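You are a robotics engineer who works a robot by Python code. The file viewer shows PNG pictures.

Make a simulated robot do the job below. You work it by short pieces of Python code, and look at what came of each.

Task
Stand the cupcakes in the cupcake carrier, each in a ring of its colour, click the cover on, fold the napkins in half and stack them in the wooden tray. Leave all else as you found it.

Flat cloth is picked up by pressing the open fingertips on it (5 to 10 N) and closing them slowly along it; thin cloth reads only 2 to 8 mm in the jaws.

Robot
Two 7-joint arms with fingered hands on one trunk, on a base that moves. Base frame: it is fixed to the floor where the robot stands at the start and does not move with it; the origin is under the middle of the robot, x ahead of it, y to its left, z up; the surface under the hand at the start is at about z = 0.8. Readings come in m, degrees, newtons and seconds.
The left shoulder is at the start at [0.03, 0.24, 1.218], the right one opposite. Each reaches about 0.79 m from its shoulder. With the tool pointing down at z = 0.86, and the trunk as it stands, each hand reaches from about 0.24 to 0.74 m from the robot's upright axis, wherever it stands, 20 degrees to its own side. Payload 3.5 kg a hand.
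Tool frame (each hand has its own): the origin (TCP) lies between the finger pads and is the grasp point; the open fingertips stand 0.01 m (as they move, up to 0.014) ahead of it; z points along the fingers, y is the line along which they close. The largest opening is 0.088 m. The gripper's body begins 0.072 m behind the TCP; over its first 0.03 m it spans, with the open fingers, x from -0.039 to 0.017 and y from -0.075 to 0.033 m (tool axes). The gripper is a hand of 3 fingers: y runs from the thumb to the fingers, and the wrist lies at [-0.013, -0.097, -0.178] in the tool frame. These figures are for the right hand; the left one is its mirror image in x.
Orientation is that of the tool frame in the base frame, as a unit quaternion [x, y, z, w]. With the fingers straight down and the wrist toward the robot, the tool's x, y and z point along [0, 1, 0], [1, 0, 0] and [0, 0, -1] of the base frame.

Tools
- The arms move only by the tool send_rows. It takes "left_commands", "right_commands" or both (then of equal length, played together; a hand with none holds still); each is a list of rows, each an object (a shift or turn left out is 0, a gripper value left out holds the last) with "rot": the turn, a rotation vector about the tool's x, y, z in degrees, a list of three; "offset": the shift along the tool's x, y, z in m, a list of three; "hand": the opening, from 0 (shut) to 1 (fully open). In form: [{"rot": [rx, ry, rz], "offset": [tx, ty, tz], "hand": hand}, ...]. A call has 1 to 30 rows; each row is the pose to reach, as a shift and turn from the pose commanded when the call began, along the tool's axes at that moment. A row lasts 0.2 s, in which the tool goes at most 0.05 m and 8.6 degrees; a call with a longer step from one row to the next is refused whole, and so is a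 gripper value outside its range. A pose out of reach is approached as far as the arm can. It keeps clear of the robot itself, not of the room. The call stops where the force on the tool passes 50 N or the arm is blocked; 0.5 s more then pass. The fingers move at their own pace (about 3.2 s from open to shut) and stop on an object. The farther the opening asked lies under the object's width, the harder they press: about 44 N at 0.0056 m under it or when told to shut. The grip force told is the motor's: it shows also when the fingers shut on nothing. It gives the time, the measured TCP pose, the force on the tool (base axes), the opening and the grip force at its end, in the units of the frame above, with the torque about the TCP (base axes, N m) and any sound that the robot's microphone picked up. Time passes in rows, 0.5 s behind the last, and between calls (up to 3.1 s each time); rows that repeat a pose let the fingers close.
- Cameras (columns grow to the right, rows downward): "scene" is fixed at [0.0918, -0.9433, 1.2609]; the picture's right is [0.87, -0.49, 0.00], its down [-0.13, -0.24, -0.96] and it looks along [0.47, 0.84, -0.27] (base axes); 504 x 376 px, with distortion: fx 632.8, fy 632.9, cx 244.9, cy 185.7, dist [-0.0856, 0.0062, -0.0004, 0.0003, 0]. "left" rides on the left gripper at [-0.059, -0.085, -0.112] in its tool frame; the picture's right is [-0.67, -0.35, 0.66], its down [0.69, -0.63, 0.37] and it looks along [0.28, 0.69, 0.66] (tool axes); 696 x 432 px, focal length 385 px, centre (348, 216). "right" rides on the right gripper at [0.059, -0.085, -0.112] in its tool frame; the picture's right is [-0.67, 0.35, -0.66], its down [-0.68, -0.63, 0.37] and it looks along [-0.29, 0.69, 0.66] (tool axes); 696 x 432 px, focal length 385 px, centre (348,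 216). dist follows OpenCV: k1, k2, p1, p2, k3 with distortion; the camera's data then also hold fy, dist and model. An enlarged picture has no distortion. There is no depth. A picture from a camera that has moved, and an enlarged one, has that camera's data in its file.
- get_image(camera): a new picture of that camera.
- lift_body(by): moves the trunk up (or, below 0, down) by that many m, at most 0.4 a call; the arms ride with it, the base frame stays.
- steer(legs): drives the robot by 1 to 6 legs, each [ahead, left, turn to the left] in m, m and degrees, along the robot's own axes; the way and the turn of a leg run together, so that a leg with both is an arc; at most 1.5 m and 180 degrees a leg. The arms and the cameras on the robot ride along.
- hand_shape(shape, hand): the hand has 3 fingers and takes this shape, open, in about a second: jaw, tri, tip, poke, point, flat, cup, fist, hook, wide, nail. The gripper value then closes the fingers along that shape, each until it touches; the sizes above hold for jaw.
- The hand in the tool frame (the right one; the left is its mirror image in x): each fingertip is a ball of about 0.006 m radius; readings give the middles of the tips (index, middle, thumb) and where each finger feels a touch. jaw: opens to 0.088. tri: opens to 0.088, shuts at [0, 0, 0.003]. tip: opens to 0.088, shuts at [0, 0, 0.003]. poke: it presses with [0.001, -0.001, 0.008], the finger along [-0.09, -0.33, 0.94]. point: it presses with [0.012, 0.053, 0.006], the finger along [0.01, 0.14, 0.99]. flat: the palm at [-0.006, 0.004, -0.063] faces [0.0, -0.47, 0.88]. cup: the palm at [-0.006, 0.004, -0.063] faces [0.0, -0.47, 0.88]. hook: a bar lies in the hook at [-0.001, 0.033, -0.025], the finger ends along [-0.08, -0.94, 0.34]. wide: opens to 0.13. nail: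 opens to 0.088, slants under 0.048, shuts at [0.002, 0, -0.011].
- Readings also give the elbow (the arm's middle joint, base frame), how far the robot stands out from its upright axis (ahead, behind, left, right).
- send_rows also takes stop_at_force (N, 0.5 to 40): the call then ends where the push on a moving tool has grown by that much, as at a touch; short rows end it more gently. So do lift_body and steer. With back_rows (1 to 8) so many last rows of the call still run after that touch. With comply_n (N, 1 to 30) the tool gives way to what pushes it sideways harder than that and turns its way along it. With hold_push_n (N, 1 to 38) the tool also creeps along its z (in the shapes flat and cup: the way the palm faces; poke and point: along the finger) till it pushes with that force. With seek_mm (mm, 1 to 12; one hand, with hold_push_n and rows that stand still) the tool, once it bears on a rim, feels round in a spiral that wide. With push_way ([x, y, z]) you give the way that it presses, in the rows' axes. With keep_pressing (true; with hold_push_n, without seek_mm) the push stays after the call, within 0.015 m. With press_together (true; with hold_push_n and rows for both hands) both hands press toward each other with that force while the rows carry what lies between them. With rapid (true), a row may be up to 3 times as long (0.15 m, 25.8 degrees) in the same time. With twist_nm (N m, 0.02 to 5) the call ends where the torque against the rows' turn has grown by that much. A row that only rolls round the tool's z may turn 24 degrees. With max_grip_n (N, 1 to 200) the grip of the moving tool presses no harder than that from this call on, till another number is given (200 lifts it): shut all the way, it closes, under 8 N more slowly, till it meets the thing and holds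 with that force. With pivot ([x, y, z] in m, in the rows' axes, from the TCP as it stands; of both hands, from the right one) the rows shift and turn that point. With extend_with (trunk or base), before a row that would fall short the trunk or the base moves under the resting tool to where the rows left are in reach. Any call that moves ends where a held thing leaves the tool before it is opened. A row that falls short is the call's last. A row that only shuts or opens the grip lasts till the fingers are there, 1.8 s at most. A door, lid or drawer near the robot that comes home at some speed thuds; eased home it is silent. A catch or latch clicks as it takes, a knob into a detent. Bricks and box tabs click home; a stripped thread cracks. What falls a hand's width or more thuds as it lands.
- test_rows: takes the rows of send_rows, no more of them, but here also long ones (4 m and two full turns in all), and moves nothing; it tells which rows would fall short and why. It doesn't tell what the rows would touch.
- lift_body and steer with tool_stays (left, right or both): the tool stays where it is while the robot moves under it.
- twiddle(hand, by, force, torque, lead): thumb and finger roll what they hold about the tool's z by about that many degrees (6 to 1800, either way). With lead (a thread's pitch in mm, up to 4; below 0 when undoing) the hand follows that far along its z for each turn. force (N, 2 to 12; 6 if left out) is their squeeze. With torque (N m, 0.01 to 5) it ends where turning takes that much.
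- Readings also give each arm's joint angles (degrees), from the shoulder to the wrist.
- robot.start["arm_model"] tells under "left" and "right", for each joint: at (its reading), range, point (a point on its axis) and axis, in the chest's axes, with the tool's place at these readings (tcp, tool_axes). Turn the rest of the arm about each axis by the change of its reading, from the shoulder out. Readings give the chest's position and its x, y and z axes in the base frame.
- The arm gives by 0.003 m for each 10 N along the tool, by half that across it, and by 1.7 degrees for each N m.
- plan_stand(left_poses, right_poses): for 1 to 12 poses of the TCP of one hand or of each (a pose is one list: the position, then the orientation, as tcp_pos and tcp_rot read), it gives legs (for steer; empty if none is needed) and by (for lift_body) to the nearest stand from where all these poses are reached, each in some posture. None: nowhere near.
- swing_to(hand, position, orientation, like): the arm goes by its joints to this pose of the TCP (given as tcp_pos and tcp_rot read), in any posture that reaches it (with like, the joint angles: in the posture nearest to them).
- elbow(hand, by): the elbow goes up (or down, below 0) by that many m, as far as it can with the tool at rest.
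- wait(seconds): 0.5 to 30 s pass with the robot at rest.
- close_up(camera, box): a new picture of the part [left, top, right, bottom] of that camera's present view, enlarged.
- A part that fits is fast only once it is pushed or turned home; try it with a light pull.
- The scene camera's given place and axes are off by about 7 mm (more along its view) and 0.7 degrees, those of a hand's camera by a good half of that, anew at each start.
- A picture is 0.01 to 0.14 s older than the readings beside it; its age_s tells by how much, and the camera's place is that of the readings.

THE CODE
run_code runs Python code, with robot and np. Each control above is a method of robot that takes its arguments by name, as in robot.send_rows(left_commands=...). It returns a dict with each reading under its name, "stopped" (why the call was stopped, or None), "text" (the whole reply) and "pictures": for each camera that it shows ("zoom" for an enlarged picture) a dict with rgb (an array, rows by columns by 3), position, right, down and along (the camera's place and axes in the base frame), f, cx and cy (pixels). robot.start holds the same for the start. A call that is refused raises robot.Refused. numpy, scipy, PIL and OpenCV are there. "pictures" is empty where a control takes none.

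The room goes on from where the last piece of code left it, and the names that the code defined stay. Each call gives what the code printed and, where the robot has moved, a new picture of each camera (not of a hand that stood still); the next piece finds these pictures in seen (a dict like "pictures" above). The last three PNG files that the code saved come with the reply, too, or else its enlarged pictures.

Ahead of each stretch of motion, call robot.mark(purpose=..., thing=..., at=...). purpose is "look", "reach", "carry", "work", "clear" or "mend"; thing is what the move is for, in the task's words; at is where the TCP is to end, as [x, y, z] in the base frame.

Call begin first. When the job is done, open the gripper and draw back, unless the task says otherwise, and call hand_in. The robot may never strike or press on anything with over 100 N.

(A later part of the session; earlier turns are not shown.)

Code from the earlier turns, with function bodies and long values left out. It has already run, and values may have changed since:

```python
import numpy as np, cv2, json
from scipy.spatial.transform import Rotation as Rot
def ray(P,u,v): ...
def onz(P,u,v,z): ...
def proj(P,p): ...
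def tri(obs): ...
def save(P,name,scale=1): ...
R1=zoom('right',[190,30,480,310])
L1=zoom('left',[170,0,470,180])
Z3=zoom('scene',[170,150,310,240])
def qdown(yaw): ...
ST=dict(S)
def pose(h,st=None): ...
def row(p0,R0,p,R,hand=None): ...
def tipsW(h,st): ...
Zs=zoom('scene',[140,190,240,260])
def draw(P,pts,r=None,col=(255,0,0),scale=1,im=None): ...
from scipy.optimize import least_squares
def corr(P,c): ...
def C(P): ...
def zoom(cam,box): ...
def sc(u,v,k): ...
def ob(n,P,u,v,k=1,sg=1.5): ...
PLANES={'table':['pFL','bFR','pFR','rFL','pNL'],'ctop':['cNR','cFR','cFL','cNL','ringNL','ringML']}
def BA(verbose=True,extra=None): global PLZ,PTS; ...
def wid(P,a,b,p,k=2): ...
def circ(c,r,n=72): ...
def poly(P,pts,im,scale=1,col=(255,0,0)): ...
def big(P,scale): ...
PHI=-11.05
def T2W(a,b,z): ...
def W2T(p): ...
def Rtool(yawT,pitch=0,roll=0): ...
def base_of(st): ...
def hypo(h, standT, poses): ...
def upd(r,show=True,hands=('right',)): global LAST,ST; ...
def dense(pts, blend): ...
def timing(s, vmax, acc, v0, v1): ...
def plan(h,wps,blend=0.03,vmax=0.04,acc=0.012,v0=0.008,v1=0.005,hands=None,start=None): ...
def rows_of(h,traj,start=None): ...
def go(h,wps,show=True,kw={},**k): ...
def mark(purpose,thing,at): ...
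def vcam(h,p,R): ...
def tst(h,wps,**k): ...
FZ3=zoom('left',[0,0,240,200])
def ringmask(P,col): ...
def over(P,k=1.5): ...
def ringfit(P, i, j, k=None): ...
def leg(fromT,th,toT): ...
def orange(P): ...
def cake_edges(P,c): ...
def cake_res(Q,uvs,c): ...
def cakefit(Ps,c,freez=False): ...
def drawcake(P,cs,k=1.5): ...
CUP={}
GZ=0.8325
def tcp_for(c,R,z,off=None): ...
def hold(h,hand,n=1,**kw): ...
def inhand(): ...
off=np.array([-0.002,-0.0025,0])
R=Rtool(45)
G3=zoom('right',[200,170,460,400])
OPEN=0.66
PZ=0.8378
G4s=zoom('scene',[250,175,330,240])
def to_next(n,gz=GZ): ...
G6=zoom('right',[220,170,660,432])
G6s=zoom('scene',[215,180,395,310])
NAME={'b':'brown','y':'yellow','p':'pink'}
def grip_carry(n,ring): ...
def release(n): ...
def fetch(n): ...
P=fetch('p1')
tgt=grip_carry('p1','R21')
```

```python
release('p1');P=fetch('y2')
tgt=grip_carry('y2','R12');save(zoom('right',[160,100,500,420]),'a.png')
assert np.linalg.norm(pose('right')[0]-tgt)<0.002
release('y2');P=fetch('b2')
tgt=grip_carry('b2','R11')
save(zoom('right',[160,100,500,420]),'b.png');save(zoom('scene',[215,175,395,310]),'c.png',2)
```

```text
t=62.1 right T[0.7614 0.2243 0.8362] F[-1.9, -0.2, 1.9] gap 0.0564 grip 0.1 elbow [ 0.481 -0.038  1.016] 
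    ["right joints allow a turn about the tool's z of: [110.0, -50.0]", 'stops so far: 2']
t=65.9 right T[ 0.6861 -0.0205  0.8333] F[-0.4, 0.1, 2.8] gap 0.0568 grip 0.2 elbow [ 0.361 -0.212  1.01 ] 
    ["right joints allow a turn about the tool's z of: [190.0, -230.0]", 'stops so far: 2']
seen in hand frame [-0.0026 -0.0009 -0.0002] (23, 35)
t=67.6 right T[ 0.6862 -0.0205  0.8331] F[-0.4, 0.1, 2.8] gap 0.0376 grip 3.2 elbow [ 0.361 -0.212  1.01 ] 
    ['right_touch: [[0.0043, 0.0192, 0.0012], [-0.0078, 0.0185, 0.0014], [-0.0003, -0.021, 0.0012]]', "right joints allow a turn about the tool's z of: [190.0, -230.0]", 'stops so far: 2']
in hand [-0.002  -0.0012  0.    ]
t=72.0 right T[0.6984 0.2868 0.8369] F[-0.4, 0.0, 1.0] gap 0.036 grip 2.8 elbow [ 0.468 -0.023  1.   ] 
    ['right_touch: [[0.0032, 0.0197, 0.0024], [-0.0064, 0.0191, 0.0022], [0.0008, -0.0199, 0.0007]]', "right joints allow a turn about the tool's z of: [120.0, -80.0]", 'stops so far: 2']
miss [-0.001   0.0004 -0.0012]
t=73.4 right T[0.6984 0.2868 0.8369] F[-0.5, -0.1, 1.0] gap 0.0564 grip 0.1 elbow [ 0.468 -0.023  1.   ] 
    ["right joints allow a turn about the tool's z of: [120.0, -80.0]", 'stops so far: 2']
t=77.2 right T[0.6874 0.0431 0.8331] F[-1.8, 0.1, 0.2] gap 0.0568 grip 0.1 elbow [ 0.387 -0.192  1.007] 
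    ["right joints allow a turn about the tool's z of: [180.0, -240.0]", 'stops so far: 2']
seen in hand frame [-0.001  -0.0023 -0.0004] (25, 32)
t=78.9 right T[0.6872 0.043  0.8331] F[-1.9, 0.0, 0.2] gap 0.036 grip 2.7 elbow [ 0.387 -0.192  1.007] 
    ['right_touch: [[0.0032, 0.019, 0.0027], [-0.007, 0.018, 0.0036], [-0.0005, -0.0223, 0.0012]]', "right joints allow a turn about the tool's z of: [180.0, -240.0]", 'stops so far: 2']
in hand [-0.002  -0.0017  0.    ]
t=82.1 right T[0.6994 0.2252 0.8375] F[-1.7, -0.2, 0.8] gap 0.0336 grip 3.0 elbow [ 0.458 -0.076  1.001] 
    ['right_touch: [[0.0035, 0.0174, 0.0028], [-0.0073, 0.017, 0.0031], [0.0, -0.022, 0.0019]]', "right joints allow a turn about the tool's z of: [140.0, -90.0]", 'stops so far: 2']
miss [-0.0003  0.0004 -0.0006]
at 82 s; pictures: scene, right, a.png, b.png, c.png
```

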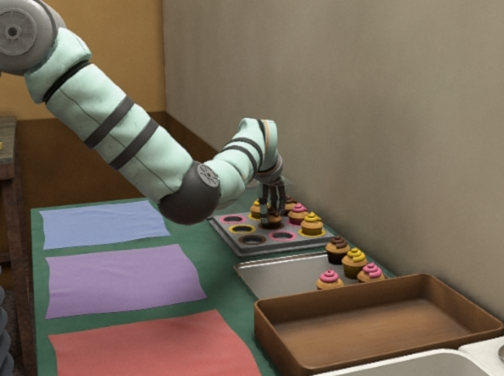

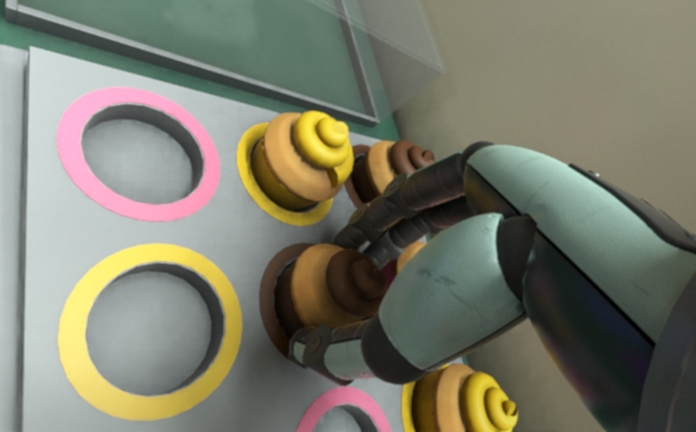

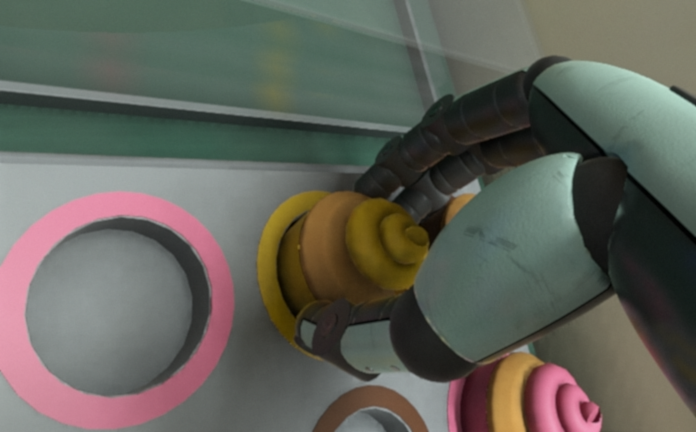

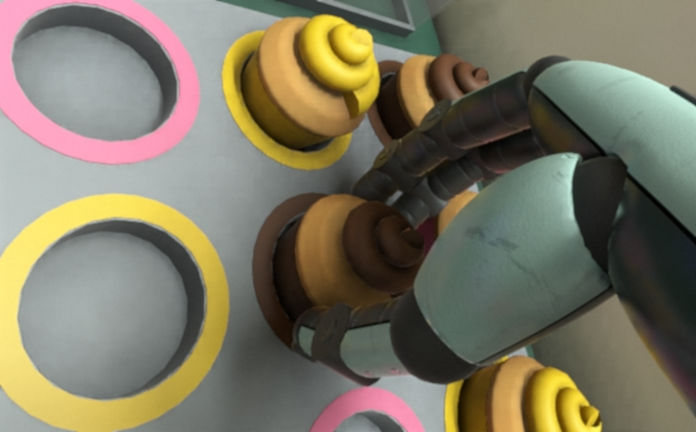

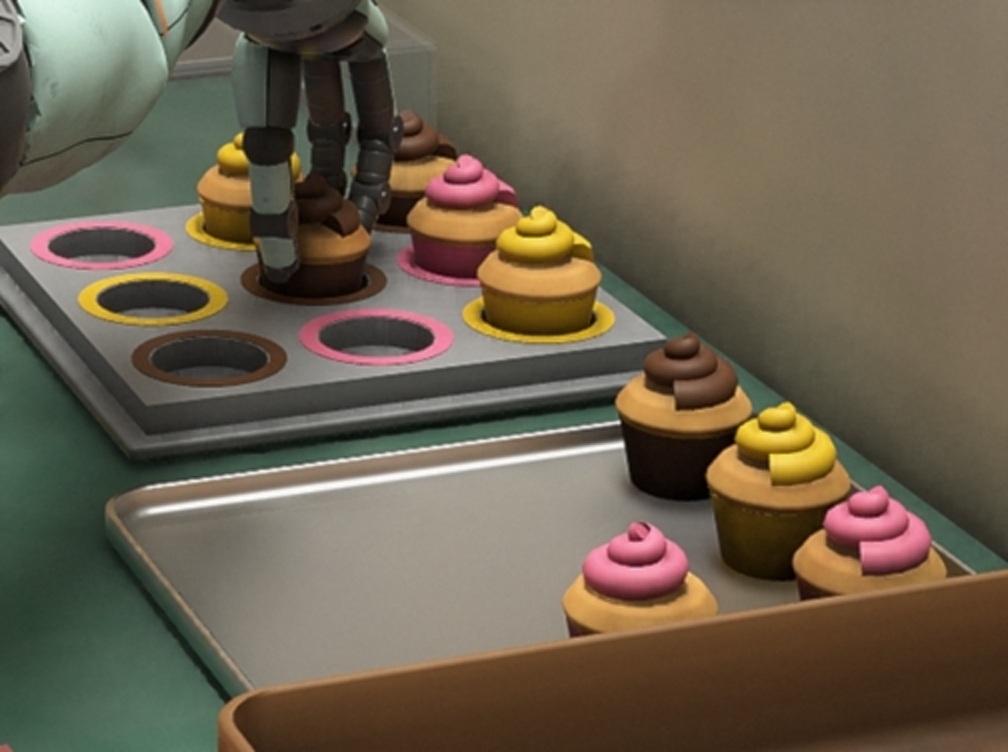

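```python
p,_=pose('right')
for n in ('p3','y3','b3'):
    g=tcp_for(CUP[n],R,GZ);print(n,tst('right',[(np.r_[p[:2],0.895],R),(np.r_[g[:2],0.895],R),(g,R)]))
release('b2');P=fetch('p2')
tgt=grip_carry('p2','R10');save(zoom('right',[160,100,500,420]),'a.png')
assert np.linalg.norm(pose('right')[0]-tgt)<0.002
release('p2');P=fetch('b3')
tgt=grip_carry('b3','R00')
save(zoom('right',[160,100,500,420]),'b.png');save(zoom('scene',[215,175,395,310]),'c.png',2)
```

```text
p3 (14, 'every row is in reach')
y3 (13, 'every row is in reach')
b3 (11, 'every row is in reach')
t=83.4 right T[0.6994 0.2252 0.8376] F[-1.7, -0.3, 1.0] gap 0.0592 grip 0.1 elbow [ 0.458 -0.076  1.001] 
    ["right joints allow a turn about the tool's z of: [140.0, -90.0]", 'stops so far: 2']
t=86.7 right T[ 0.6784 -0.0891  0.8327] F[-2.1, -1.1, 1.4] gap 0.0592 grip 0.1 elbow [ 0.341 -0.243  1.031] 
    ["right joints allow a turn about the tool's z of: [200.0, -220.0]", 'stops so far: 2']
seen in hand frame [-0.0013 -0.     -0.0008] (26, 33)
t=88.3 right T[ 0.6785 -0.0888  0.8329] F[-2.0, -1.1, 1.4] gap 0.0376 grip 3.0 elbow [ 0.341 -0.243  1.031] 
    ['right_touch: [[0.0039, 0.0173, 0.0028], [-0.0079, 0.0183, 0.0022], [0.0002, -0.0216, 0.0004]]', "right joints allow a turn about the tool's z of: [200.0, -220.0]", 'stops so far: 2']
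in hand [-0.002 -0.002  0.   ]
t=91.9 right T[0.6999 0.1649 0.8377] F[-0.8, -1.1, 1.5] gap 0.0352 grip 2.9 elbow [ 0.446 -0.126  1.008] 
    ['right_touch: [[0.0032, 0.0169, 0.0019], [-0.009, 0.0171, 0.0014], [-0.0004, -0.0221, 0.0023]]', "right joints allow a turn about the tool's z of: [150.0, -110.0]", 'stops so far: 2']
miss [-0.0002  0.0014 -0.0002]
t=93.2 right T[0.6999 0.1648 0.838 ] F[-0.7, -1.1, 1.7] gap 0.0584 grip 0.1 elbow [ 0.446 -0.126  1.008] 
    ["right joints allow a turn about the tool's z of: [150.0, -110.0]", 'stops so far: 2']
t=95.7 right T[0.7588 0.0434 0.8326] F[-2.4, -0.9, -0.1] gap 0.0584 grip 0.0 elbow [ 0.442 -0.162  1.027] 
    ["right joints allow a turn about the tool's z of: [160.0, -70.0]", 'stops so far: 2']
seen in hand frame [-0.0017 -0.0017 -0.0009] (25, 34)
t=97.4 right T[0.7588 0.0434 0.8328] F[-2.5, -1.0, 0.0] gap 0.0368 grip 3.3 elbow [ 0.441 -0.162  1.027] 
    ['right_touch: [[0.0046, 0.0178, 0.0018], [-0.008, 0.0179, 0.002], [0.0004, -0.0219, 0.0014]]', "right joints allow a turn about the tool's z of: [160.0, -70.0]", 'stops so far: 2']
in hand [-0.002  -0.0023  0.    ]
t=100.5 right T[0.6395 0.1644 0.8369] F[-1.5, 0.7, 0.6] gap 0.0364 grip 3.2 elbow [ 0.418 -0.151  0.998] 
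    ['right_touch: [[0.0041, 0.0173, 0.0023], [-0.0077, 0.018, 0.002], [0.0001, -0.0214, 0.001]]', "right joints allow a turn about the tool's z of: [170.0, -260.0]", 'stops so far: 2']
miss [ 0.0012  0.0008 -0.0009]
at 100 s; pictures: scene, right, a.png, b.png, c.png
```

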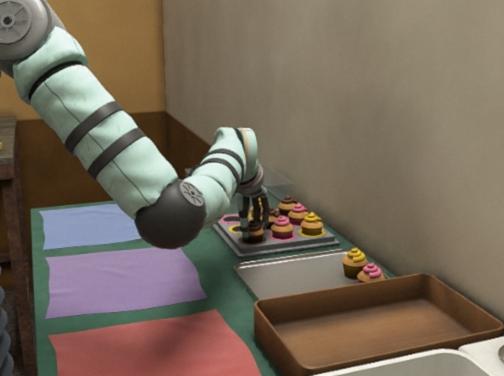

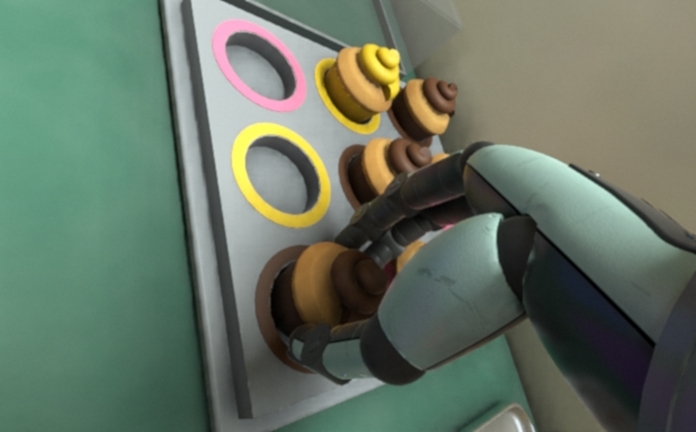

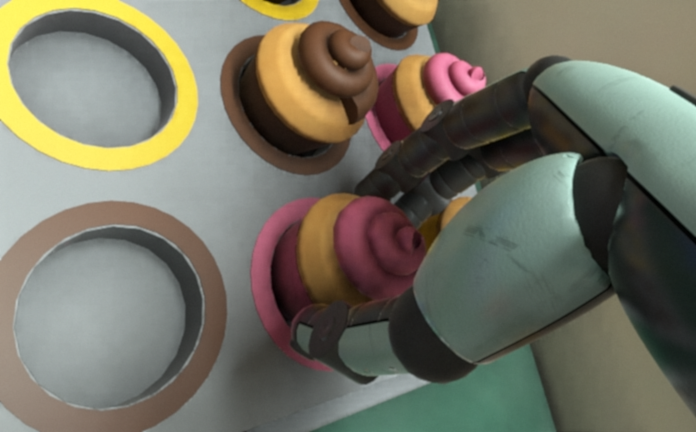

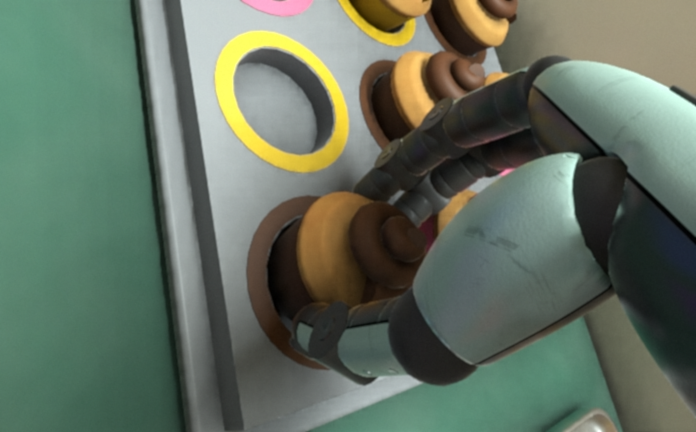

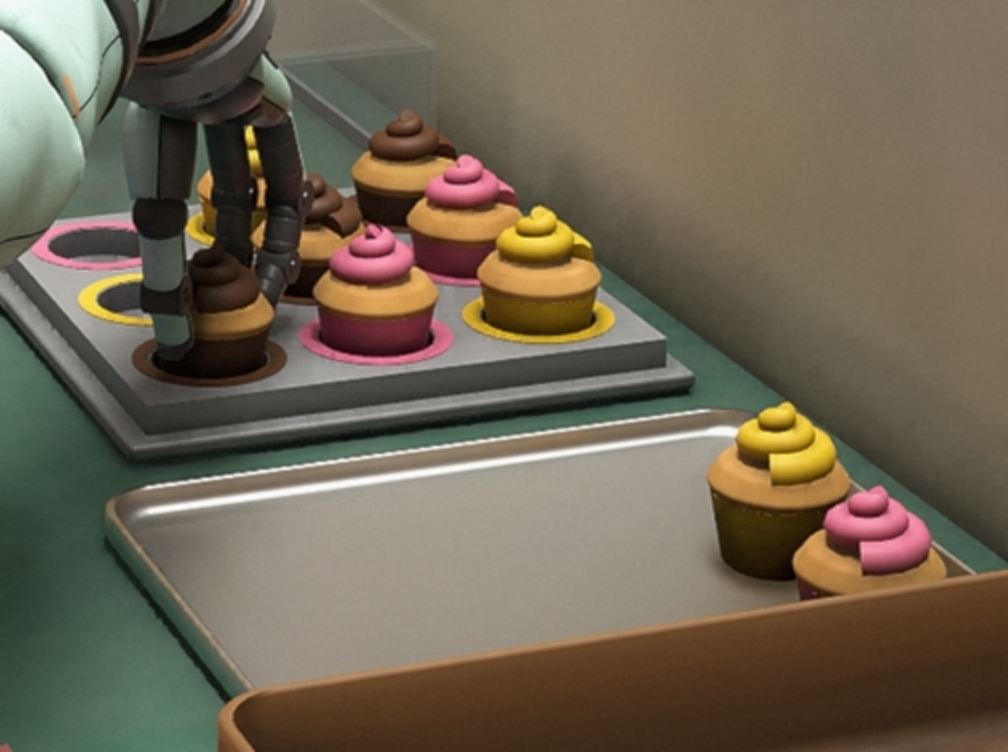

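```python
release('b3');P=fetch('y3')
tgt=grip_carry('y3','R01');W1=zoom('right',[0,0,480,300]);save(W1,'a.png',1.5)
assert np.linalg.norm(pose('right')[0]-tgt)<0.002
release('y3');P=fetch('p3');TRAYv=zoom('right',[200,130,696,432])
tgt=grip_carry('p3','R02')
W2=zoom('right',[0,0,480,300]);save(W2,'b.png',1.5);save(zoom('scene',[170,150,350,270]),'c.png',2)
```

```text
t=101.8 right T[0.6391 0.164  0.8372] F[-1.6, 0.8, 0.7] gap 0.0576 grip 0.0 elbow [ 0.417 -0.151  0.998] 
    ["right joints allow a turn about the tool's z of: [170.0, -260.0]", 'stops so far: 2']
t=104.7 right T[ 0.7589 -0.0205  0.8336] F[-1.5, 0.2, 1.3] gap 0.0576 grip 0.0 elbow [ 0.428 -0.19   1.038] 
    ["right joints allow a turn about the tool's z of: [170.0, -60.0]", 'stops so far: 2']
seen in hand frame [-0.002  -0.0018  0.0001] (19, 27)
t=106.4 right T[ 0.7589 -0.0205  0.833 ] F[-1.4, 0.2, 1.3] gap 0.0376 grip 2.6 elbow [ 0.428 -0.19   1.037] 
    ['right_touch: [[0.004, 0.0192, 0.0025], [-0.008, 0.0193, 0.0016], [0.0004, -0.0208, 0.0018]]', "right joints allow a turn about the tool's z of: [170.0, -60.0]", 'stops so far: 2']
in hand [-0.002 -0.001  0.   ]
t=110.0 right T[0.6385 0.2251 0.8389] F[-1.2, -1.0, 0.9] gap 0.0368 grip 3.2 elbow [ 0.446 -0.109  1.001] 
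    ['right_touch: [[0.0041, 0.0181, 0.0018], [-0.0082, 0.018, 0.0019], [0.0008, -0.021, 0.0013]]', "right joints allow a turn about the tool's z of: [150.0, -260.0]", 'stops so far: 2']
miss [0.001  0.0006 0.0009]
t=111.4 right T[0.6385 0.2251 0.8391] F[-1.3, -1.0, 1.2] gap 0.0568 grip 0.2 elbow [ 0.446 -0.109  1.001] 
    ["right joints allow a turn about the tool's z of: [150.0, -260.0]", 'stops so far: 2']
t=114.8 right T[ 0.7554 -0.0857  0.8316] F[0.3, 0.4, 1.7] gap 0.0572 grip 0.0 elbow [ 0.416 -0.215  1.051] 
    ["right joints allow a turn about the tool's z of: [170.0, -50.0]", 'stops so far: 2']
seen in hand frame [-0.0006 -0.0042 -0.0019] (27, 35)
t=116.3 right T[ 0.7554 -0.0856  0.8319] F[0.2, 0.4, 1.6] gap 0.0372 grip 2.8 elbow [ 0.416 -0.215  1.051] 
    ['right_touch: [[0.0039, 0.0201, 0.002], [-0.0067, 0.0187, 0.0025], [0.0, -0.0207, 0.0009]]', "right joints allow a turn about the tool's z of: [170.0, -50.0]", 'stops so far: 2']
in hand [-0.002  -0.0007  0.    ]
t=120.8 right T[0.6388 0.2882 0.8366] F[-2.1, -0.1, 1.9] gap 0.0364 grip 2.8 elbow [ 0.472 -0.057  1.009] 
    ['right_touch: [[0.004, 0.0178, 0.0016], [-0.0076, 0.017, 0.003], [0.0002, -0.0197, 0.001]]', "right joints allow a turn about the tool's z of: [130.0, -120.0]", 'stops so far: 2']
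miss [ 0.0011  0.0017 -0.0003]
at 121 s; pictures: scene, right, a.png, b.png, c.png
```

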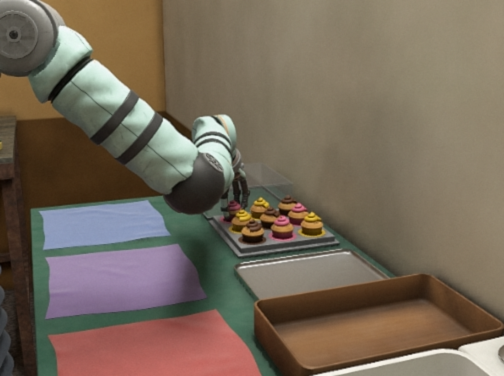

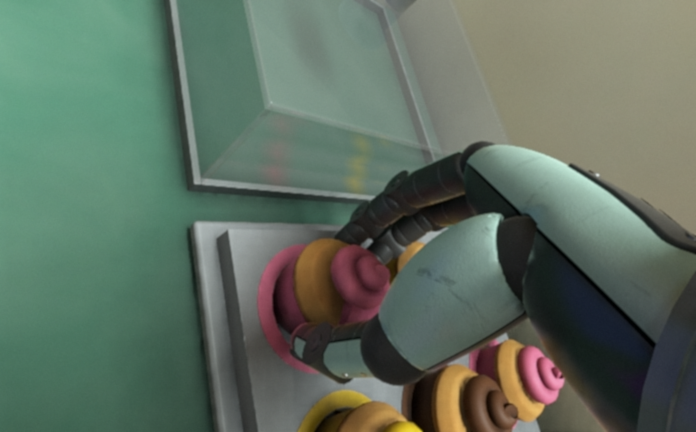

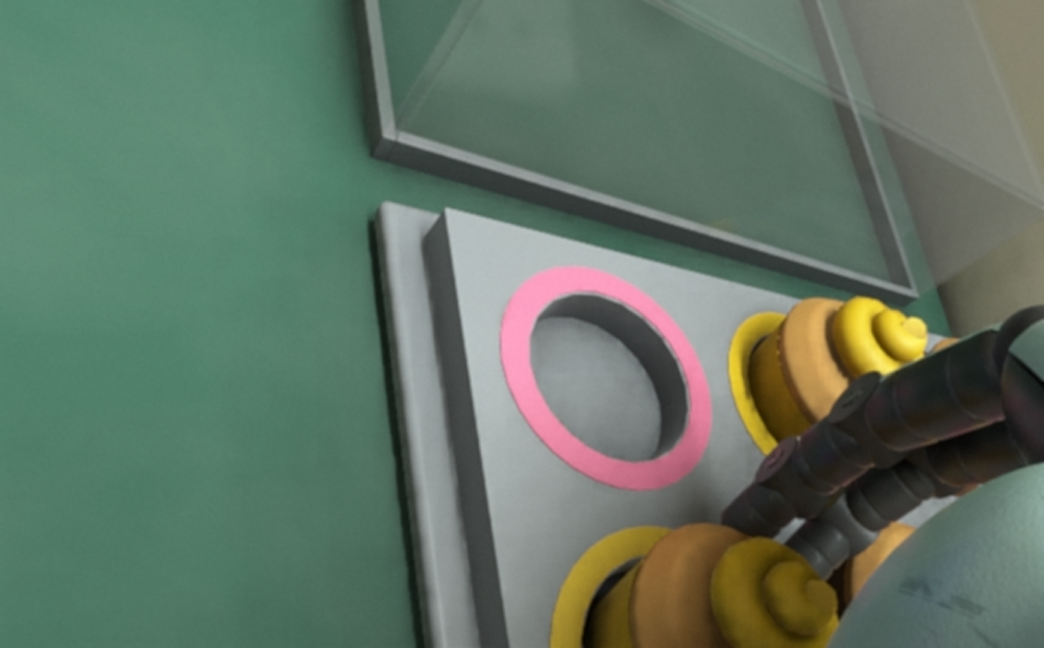

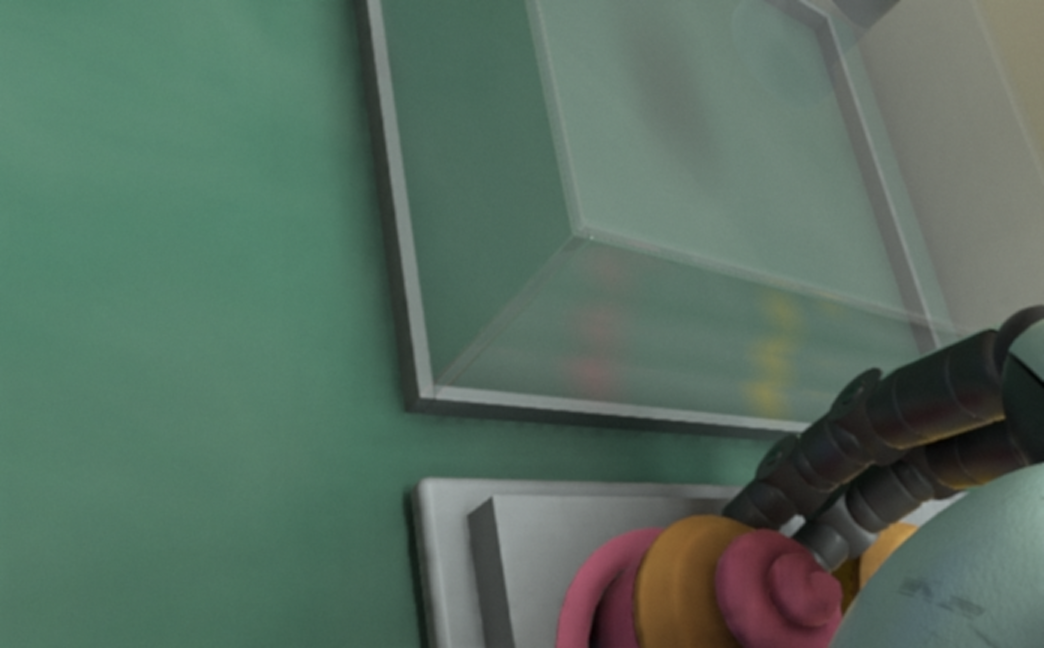

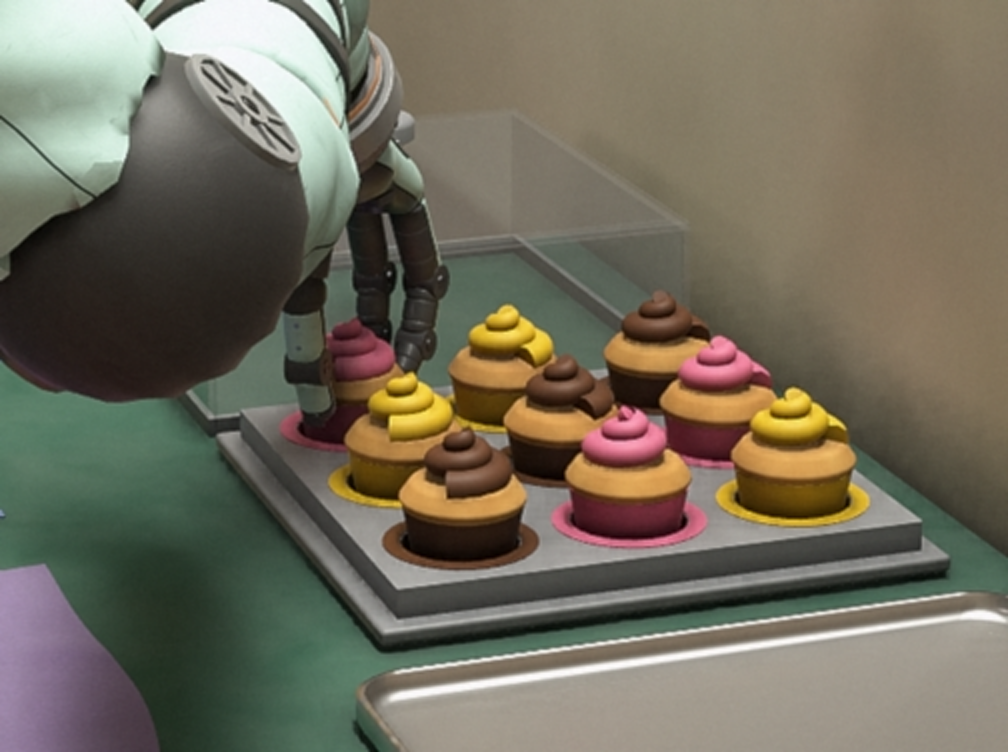

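```python
ob('covNRb',W1,373,156,1.5,2.5);ob('covNRb',W2,405,411,1.5,2.5)
ob('fNR',W1,383,140,1.5);ob('fNR',W2,420,398,1.5);ob('fNR',L1,514,400,1.5,2);ob('fNR',FZ3,423,375,1.5,2)
ob('fFR',W1,919,294,1.5,2);ob('fFR',G3,482,92,1.5,2.5);ob('fFR',L1,434,127,1.5,2)
ob('fFL',L1,161,432,1.5,2);ob('fFL',Z3,662,303,2,3)
ob('fNL',Zs,461,46,2,3)
ob('cNL',W1,446,208,1.5);ob('cNL',W2,492,496,1.5)
ob('topNR',W2,573,235,1.5,3);ob('topNR',L1,379,298,1.5,3)
PLANES['frame']=['fNR','fFR','fFL','fNL']
BA(False);print(PLZ)
for n in ('fNR','fFR','fFL','fNL','covNRb','topNR','covFR','knob','cNR','cFR','cFL','cNL','R11'):print(n,W2T(PTS[n]))
def square(c,L,yaw):
    r=Rot.from_euler('z',yaw+PHI,degrees=True);return np.array([np.array(c)+r.apply([sx*L/2,sy*L/2,0]) for sx,sy in((-1,-1),(1,-1),(1,1),(-1,1),(-1,-1))])
def fitsq(names):
    Pq=np.array([PTS[n] for n in names]);z=Pq[:,2].mean()
    s=least_squares(lambda x:(square([x[0],x[1],z],x[2],x[3])[:4,:2]-Pq[:,:2]).ravel()*1000,[*Pq.mean(0)[:2],0.2,0]);return np.r_[s.x[:2],z],s.x[2],s.x[3],s.fun.round(1)
CV=fitsq(['fNR','fFR','fFL','fNL']);CA=fitsq(['cNR','cFR','cFL','cNL']);print(W2T(CV[0]),CV[1:]);print(W2T(CA[0]),CA[1:])
print('knob cap',wid(C(Z3),(428,160),(534,160),PTS['knob']),'stem',wid(C(Z3),(444,210),(518,210),PTS['knob']))
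for v in (152,165,178,228):
    o,d=ray(C(Z3),*sc(481,v,2));t=np.linalg.norm(PTS['knob'][:2]-o[:2])/np.linalg.norm(d[:2]);print(v,(o+t*d)[2])
for P,nm,k in((W2,'a.png',1.5),(L1,'b.png',1.5),(Z3,'c.png',2)):
    im=big(P,k);poly(C(P),square(*CV[:3]),im,k,(255,0,0));poly(C(P),square(*CA[:3]),im,k,(0,255,255));poly(C(P),circ(np.r_[CV[0][:2],PTS['knob'][2]],0.017),im,k,(255,0,0));save(im,nm)
```

```text
{'table': np.float64(0.8005514107143215), 'ctop': np.float64(0.8193201526778248), 'frame': np.float64(0.8082771002783897)}
fNR [0.5983 0.342  0.8082]
fFR [0.7998 0.3446 0.8083]
fFL [0.7971 0.5407 0.8083]
fNL [0.5967 0.5388 0.8083]
covNRb [0.5986 0.3428 0.8005]
topNR [0.5973 0.3413 0.8664]
covFR [0.7967 0.3426 0.8664]
knob [0.6982 0.4439 0.8942]
cNR [0.6039 0.1261 0.8193]
cFR [0.7976 0.1256 0.8193]
cFL [0.7955 0.3175 0.8191]
cNL [0.6041 0.3182 0.8192]
R11 [0.6997 0.222  0.8193]
[0.698  0.4415 0.8083] (np.float64(0.19874684699001305), np.float64(0.632783568521678), array([ 1.2, -1.2, -1.6, -1. , -0.6,  1.4,  1. ,  0.8]))
[0.7003 0.2219 0.8193] (np.float64(0.19223749476639623), np.float64(0.05364750044601468), array([ 0.2, -0.5, -1.1,  0.4,  0.9,  0.4, -0.1, -0.3]))
knob cap 0.03412089631653233 stem 0.0238202483719188
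152 0.8944791359699759
165 0.8901567607753976
178 0.8858271514131149
228 0.8691070579175082
at 121 s; pictures: a.png, b.png, c.png
```

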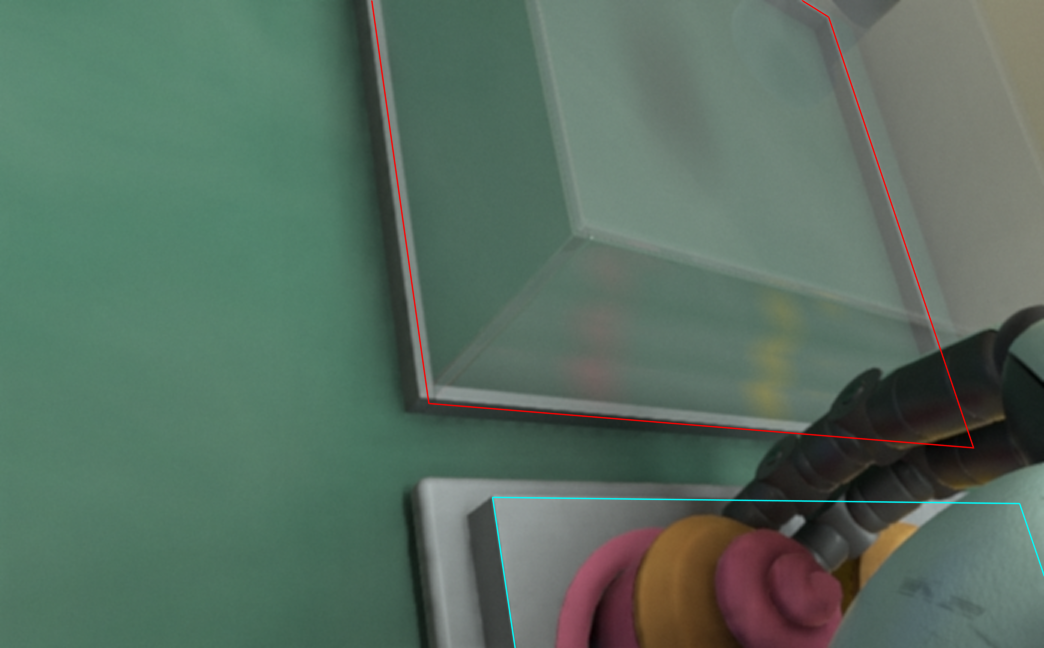

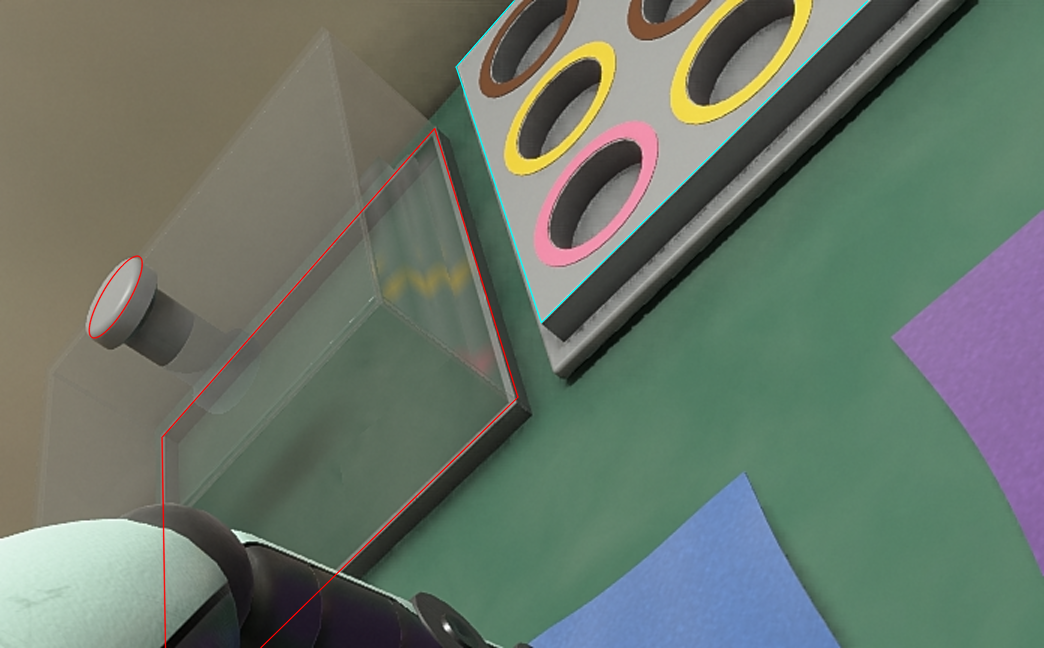

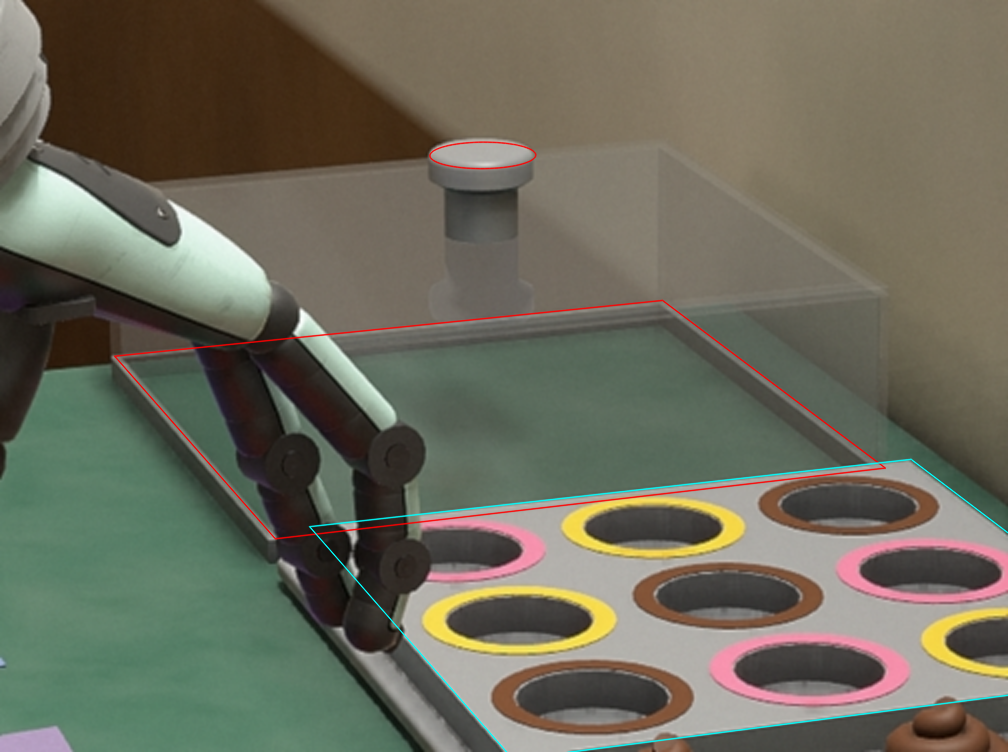

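```python
release('p3')
KN=T2W(0.698,0.4428,0.890);p,_=pose('right')
g=tcp_for(KN,R,0.893,np.array([-0.002,-0.0015,0]))
wps=[(np.r_[p[:2],0.925],R),(np.r_[g[:2],0.935],R),(g,R)]
t=tst('right',wps,blend=0.028);print(t);assert 'every row' in t[1]
mark('reach','cover',g)
go('right',wps,blend=0.028,vmax=0.035,acc=0.009,v0=0.007,v1=0.004)
K1=zoom('right',[0,0,696,432]);K2=zoom('right',[240,190,440,390]);K3=zoom('scene',[170,130,350,270])
im=big(K2,1.5);poly(C(K2),circ(np.r_[KN[:2],0.894],0.017),im,1.5);poly(C(K2),circ(np.r_[KN[:2],0.886],0.017),im,1.5);poly(C(K2),circ(np.r_[KN[:2],0.867],0.012),im,1.5,(0,255,255));save(im,'a.png')
im=big(K1,1.5);poly(C(K1),square(np.r_[KN[:2],0.8083],0.201,0.6),im,1.5);save(im,'b.png');save(K3,'c.png',2)
```

```text
t=122.7 right T[0.6387 0.287  0.8365] F[-1.8, 0.6, 2.0] gap 0.0552 grip 0.0 elbow [ 0.472 -0.059  1.009] 
    ["right joints allow a turn about the tool's z of: [130.0, -120.0]", 'stops so far: 2']
(11, 'every row is in reach')
t=125.5 right T[0.6967 0.4461 0.8927] F[-1.3, 0.5, 1.7] gap 0.0552 grip 0.1 elbow [0.491 0.118 1.07 ] 
    ["right joints allow a turn about the tool's z of: [60.0, -40.0]", 'stops so far: 2']
at 126 s; pictures: scene, right, a.png, b.png, c.png
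```

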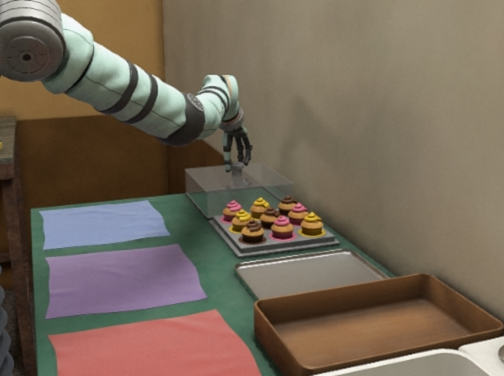

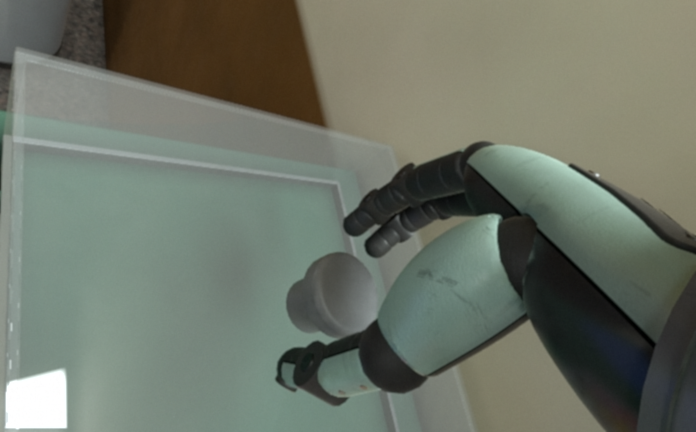

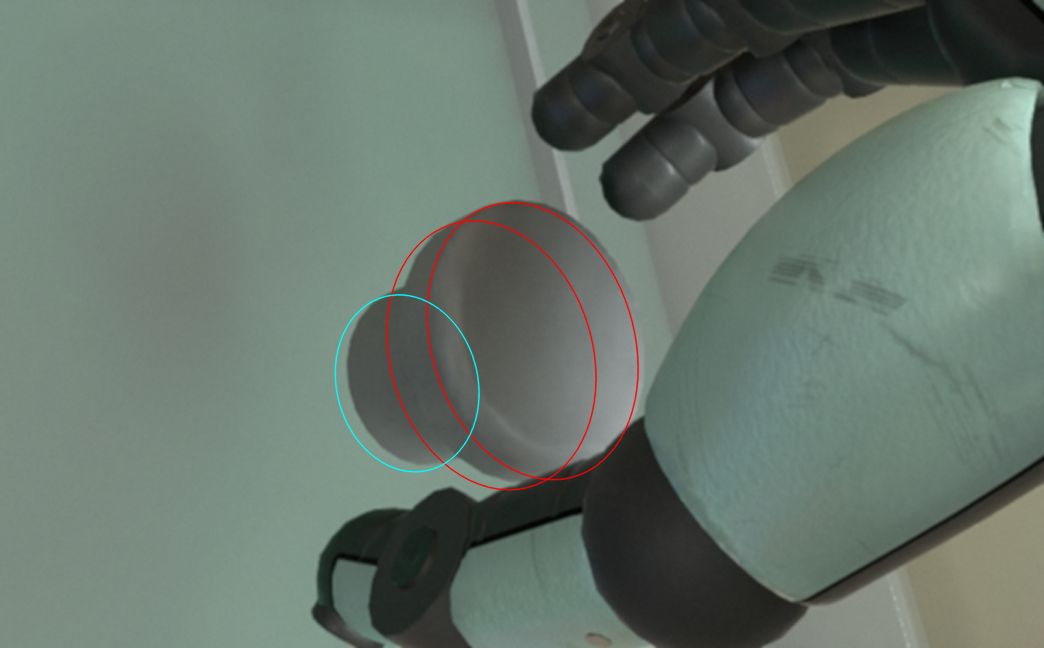

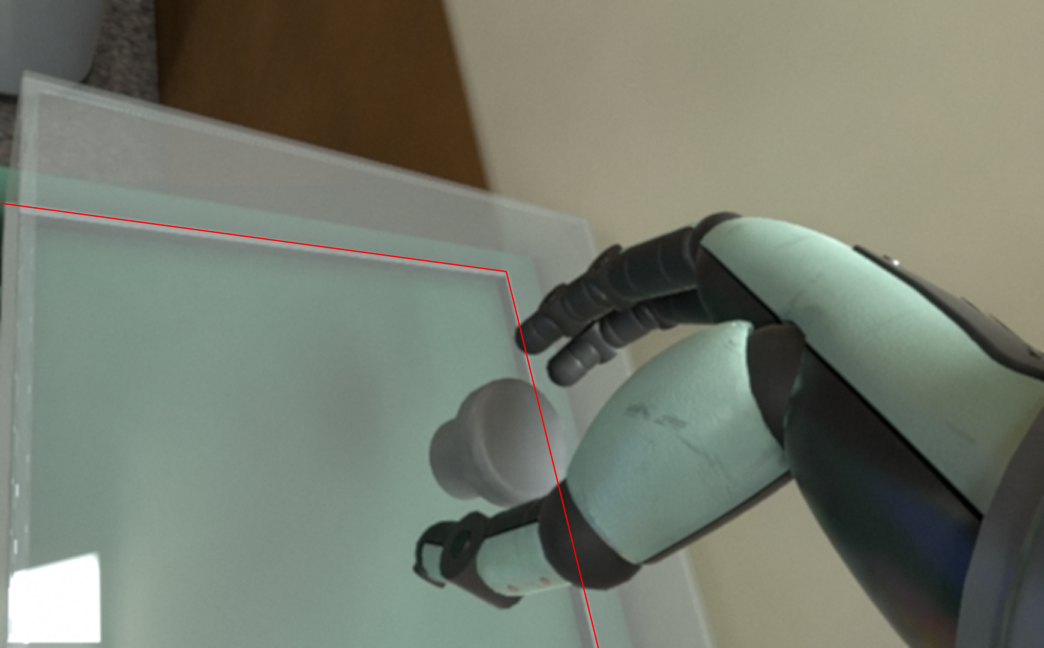

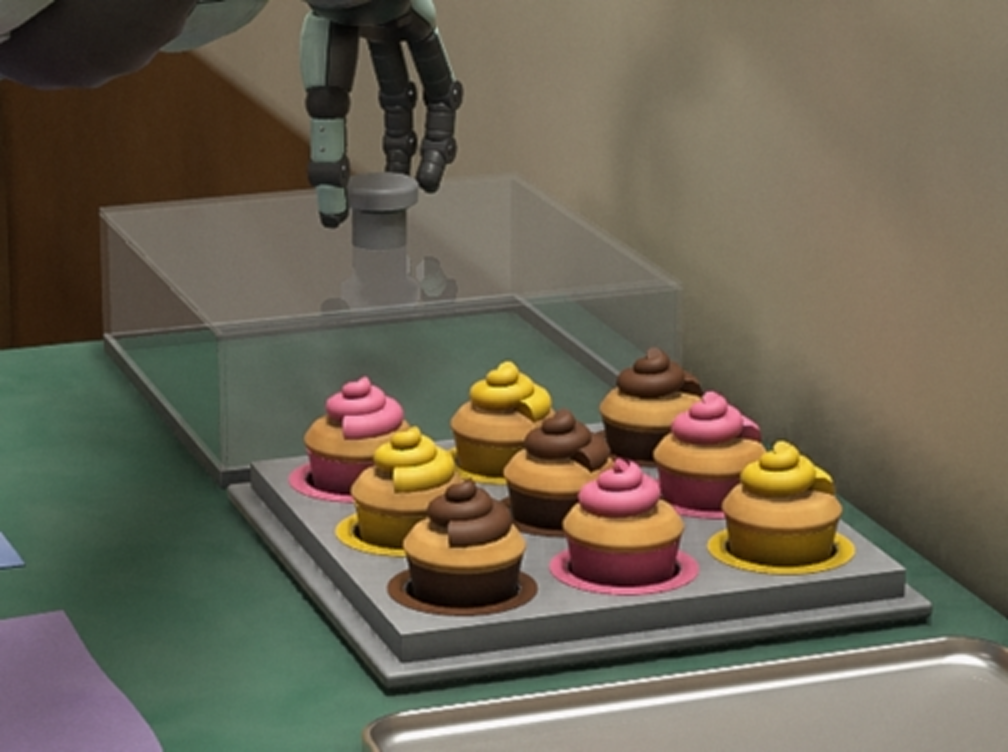

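```python
r=upd(robot.send_rows(right_commands=[{'offset':[-0.002,0,0],'hand':0.45},{'offset':[-0.002,0,0],'hand':0.0},{'offset':[-0.002,0,0],'hand':0.0}],max_grip_n=15))
print(ST['right_fingertips'])
KG=zoom('right',[0,0,696,432]);KGs=zoom('scene',[170,130,350,270]);STG=dict(ST)
im=big(KG,1.5);poly(C(KG),square(np.r_[KN[:2],0.8083],0.201,0.6),im,1.5);save(im,'a.png');save(KGs,'b.png',2)
```

```text
t=127.8 right T[0.6981 0.4448 0.893 ] F[-2.0, 1.1, 1.5] gap 0.0256 grip 13.6 elbow [0.492 0.117 1.07 ] 
    ['right_touch: [[0.0042, 0.0151, 0.0048], [-0.008, 0.015, 0.0039], [0.0004, -0.0174, 0.0027]]', "right joints allow a turn about the tool's z of: [60.0, -40.0]", 'stops so far: 2']
[[0.0054, 0.0171, 0.0029], [-0.009, 0.0184, 0.0026], [0.0002, -0.0205, 0.0025]]
at 128 s; pictures: scene, right, a.png, b.png
```

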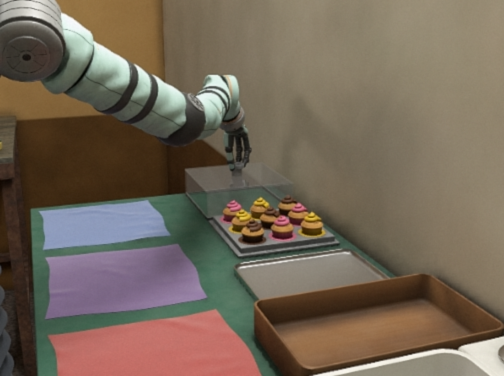

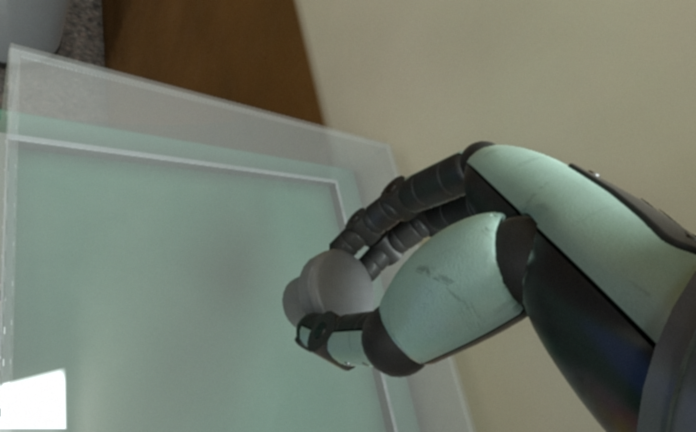

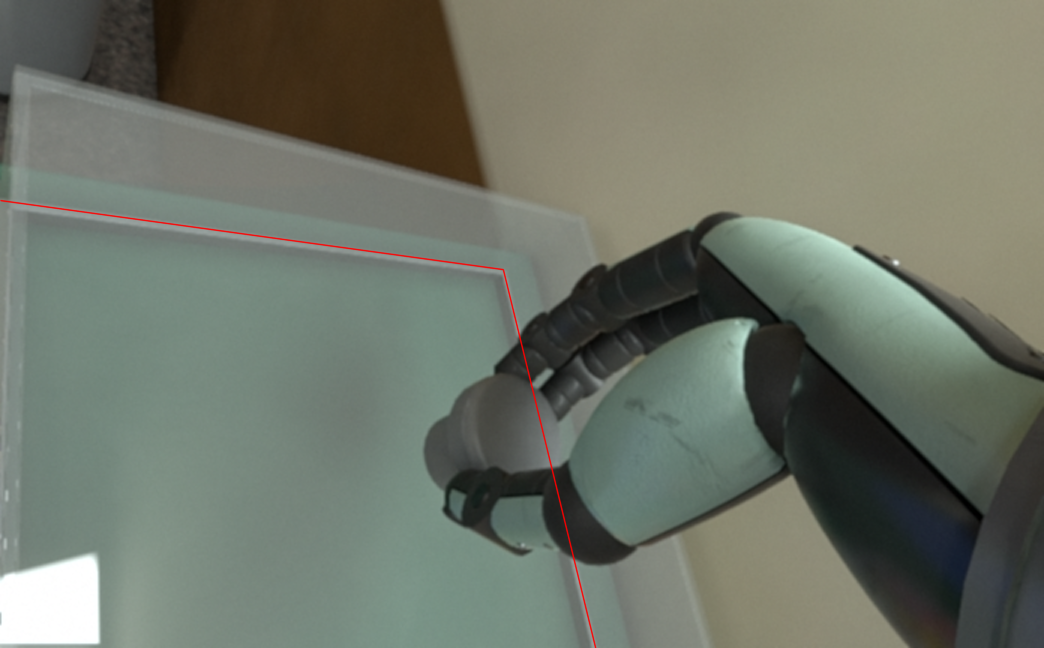

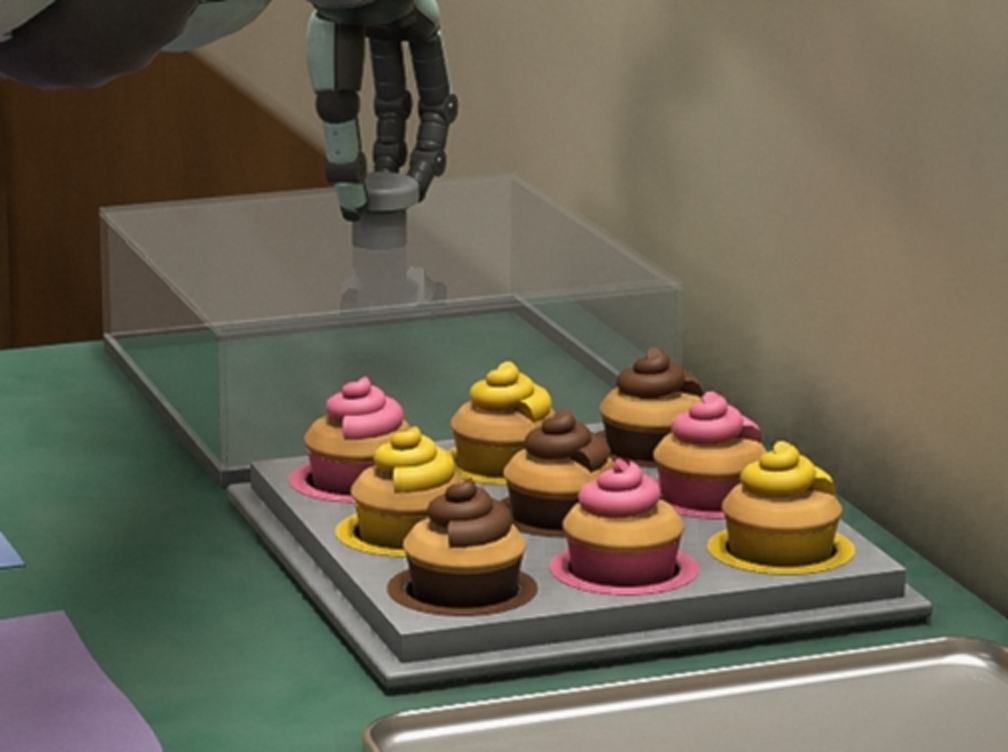

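```python
p,Rg=pose('right');d=T2W(0.0013,-0.2205,0)
t_=p+d
mark('carry','cover',t_+[0,0,0.0085])
wps=[(p+[0,0,0.09],R),(t_+[0,0,0.09],R),(t_+[0,0,0.026],R)]
t=tst('right',wps,blend=0.018,vmax=0.03,acc=0.007);print(t);assert 'every row' in t[1]
go('right',wps,blend=0.018,vmax=0.03,acc=0.007,v0=0.005,v1=0.004)
H1=zoom('right',[0,0,696,432]);H1s=zoom('scene',[195,170,355,275])
save(H1,'a.png',1.5);save(H1s,'b.png',2)
```

```text
(16, 'every row is in reach')
t=131.6 right T[0.7007 0.2239 0.9189] F[-0.1, -0.6, -1.5] gap 0.0252 grip 14.9 elbow [ 0.488 -0.091  1.038] 
    ['right_touch: [[0.0041, 0.0153, 0.0049], [-0.0083, 0.014, 0.0035], [-0.0012, -0.0167, 0.0032]]', "right joints allow a turn about the tool's z of: [140.0, -120.0]", 'stops so far: 2']
at 132 s; pictures: scene, right, a.png, b.png
```

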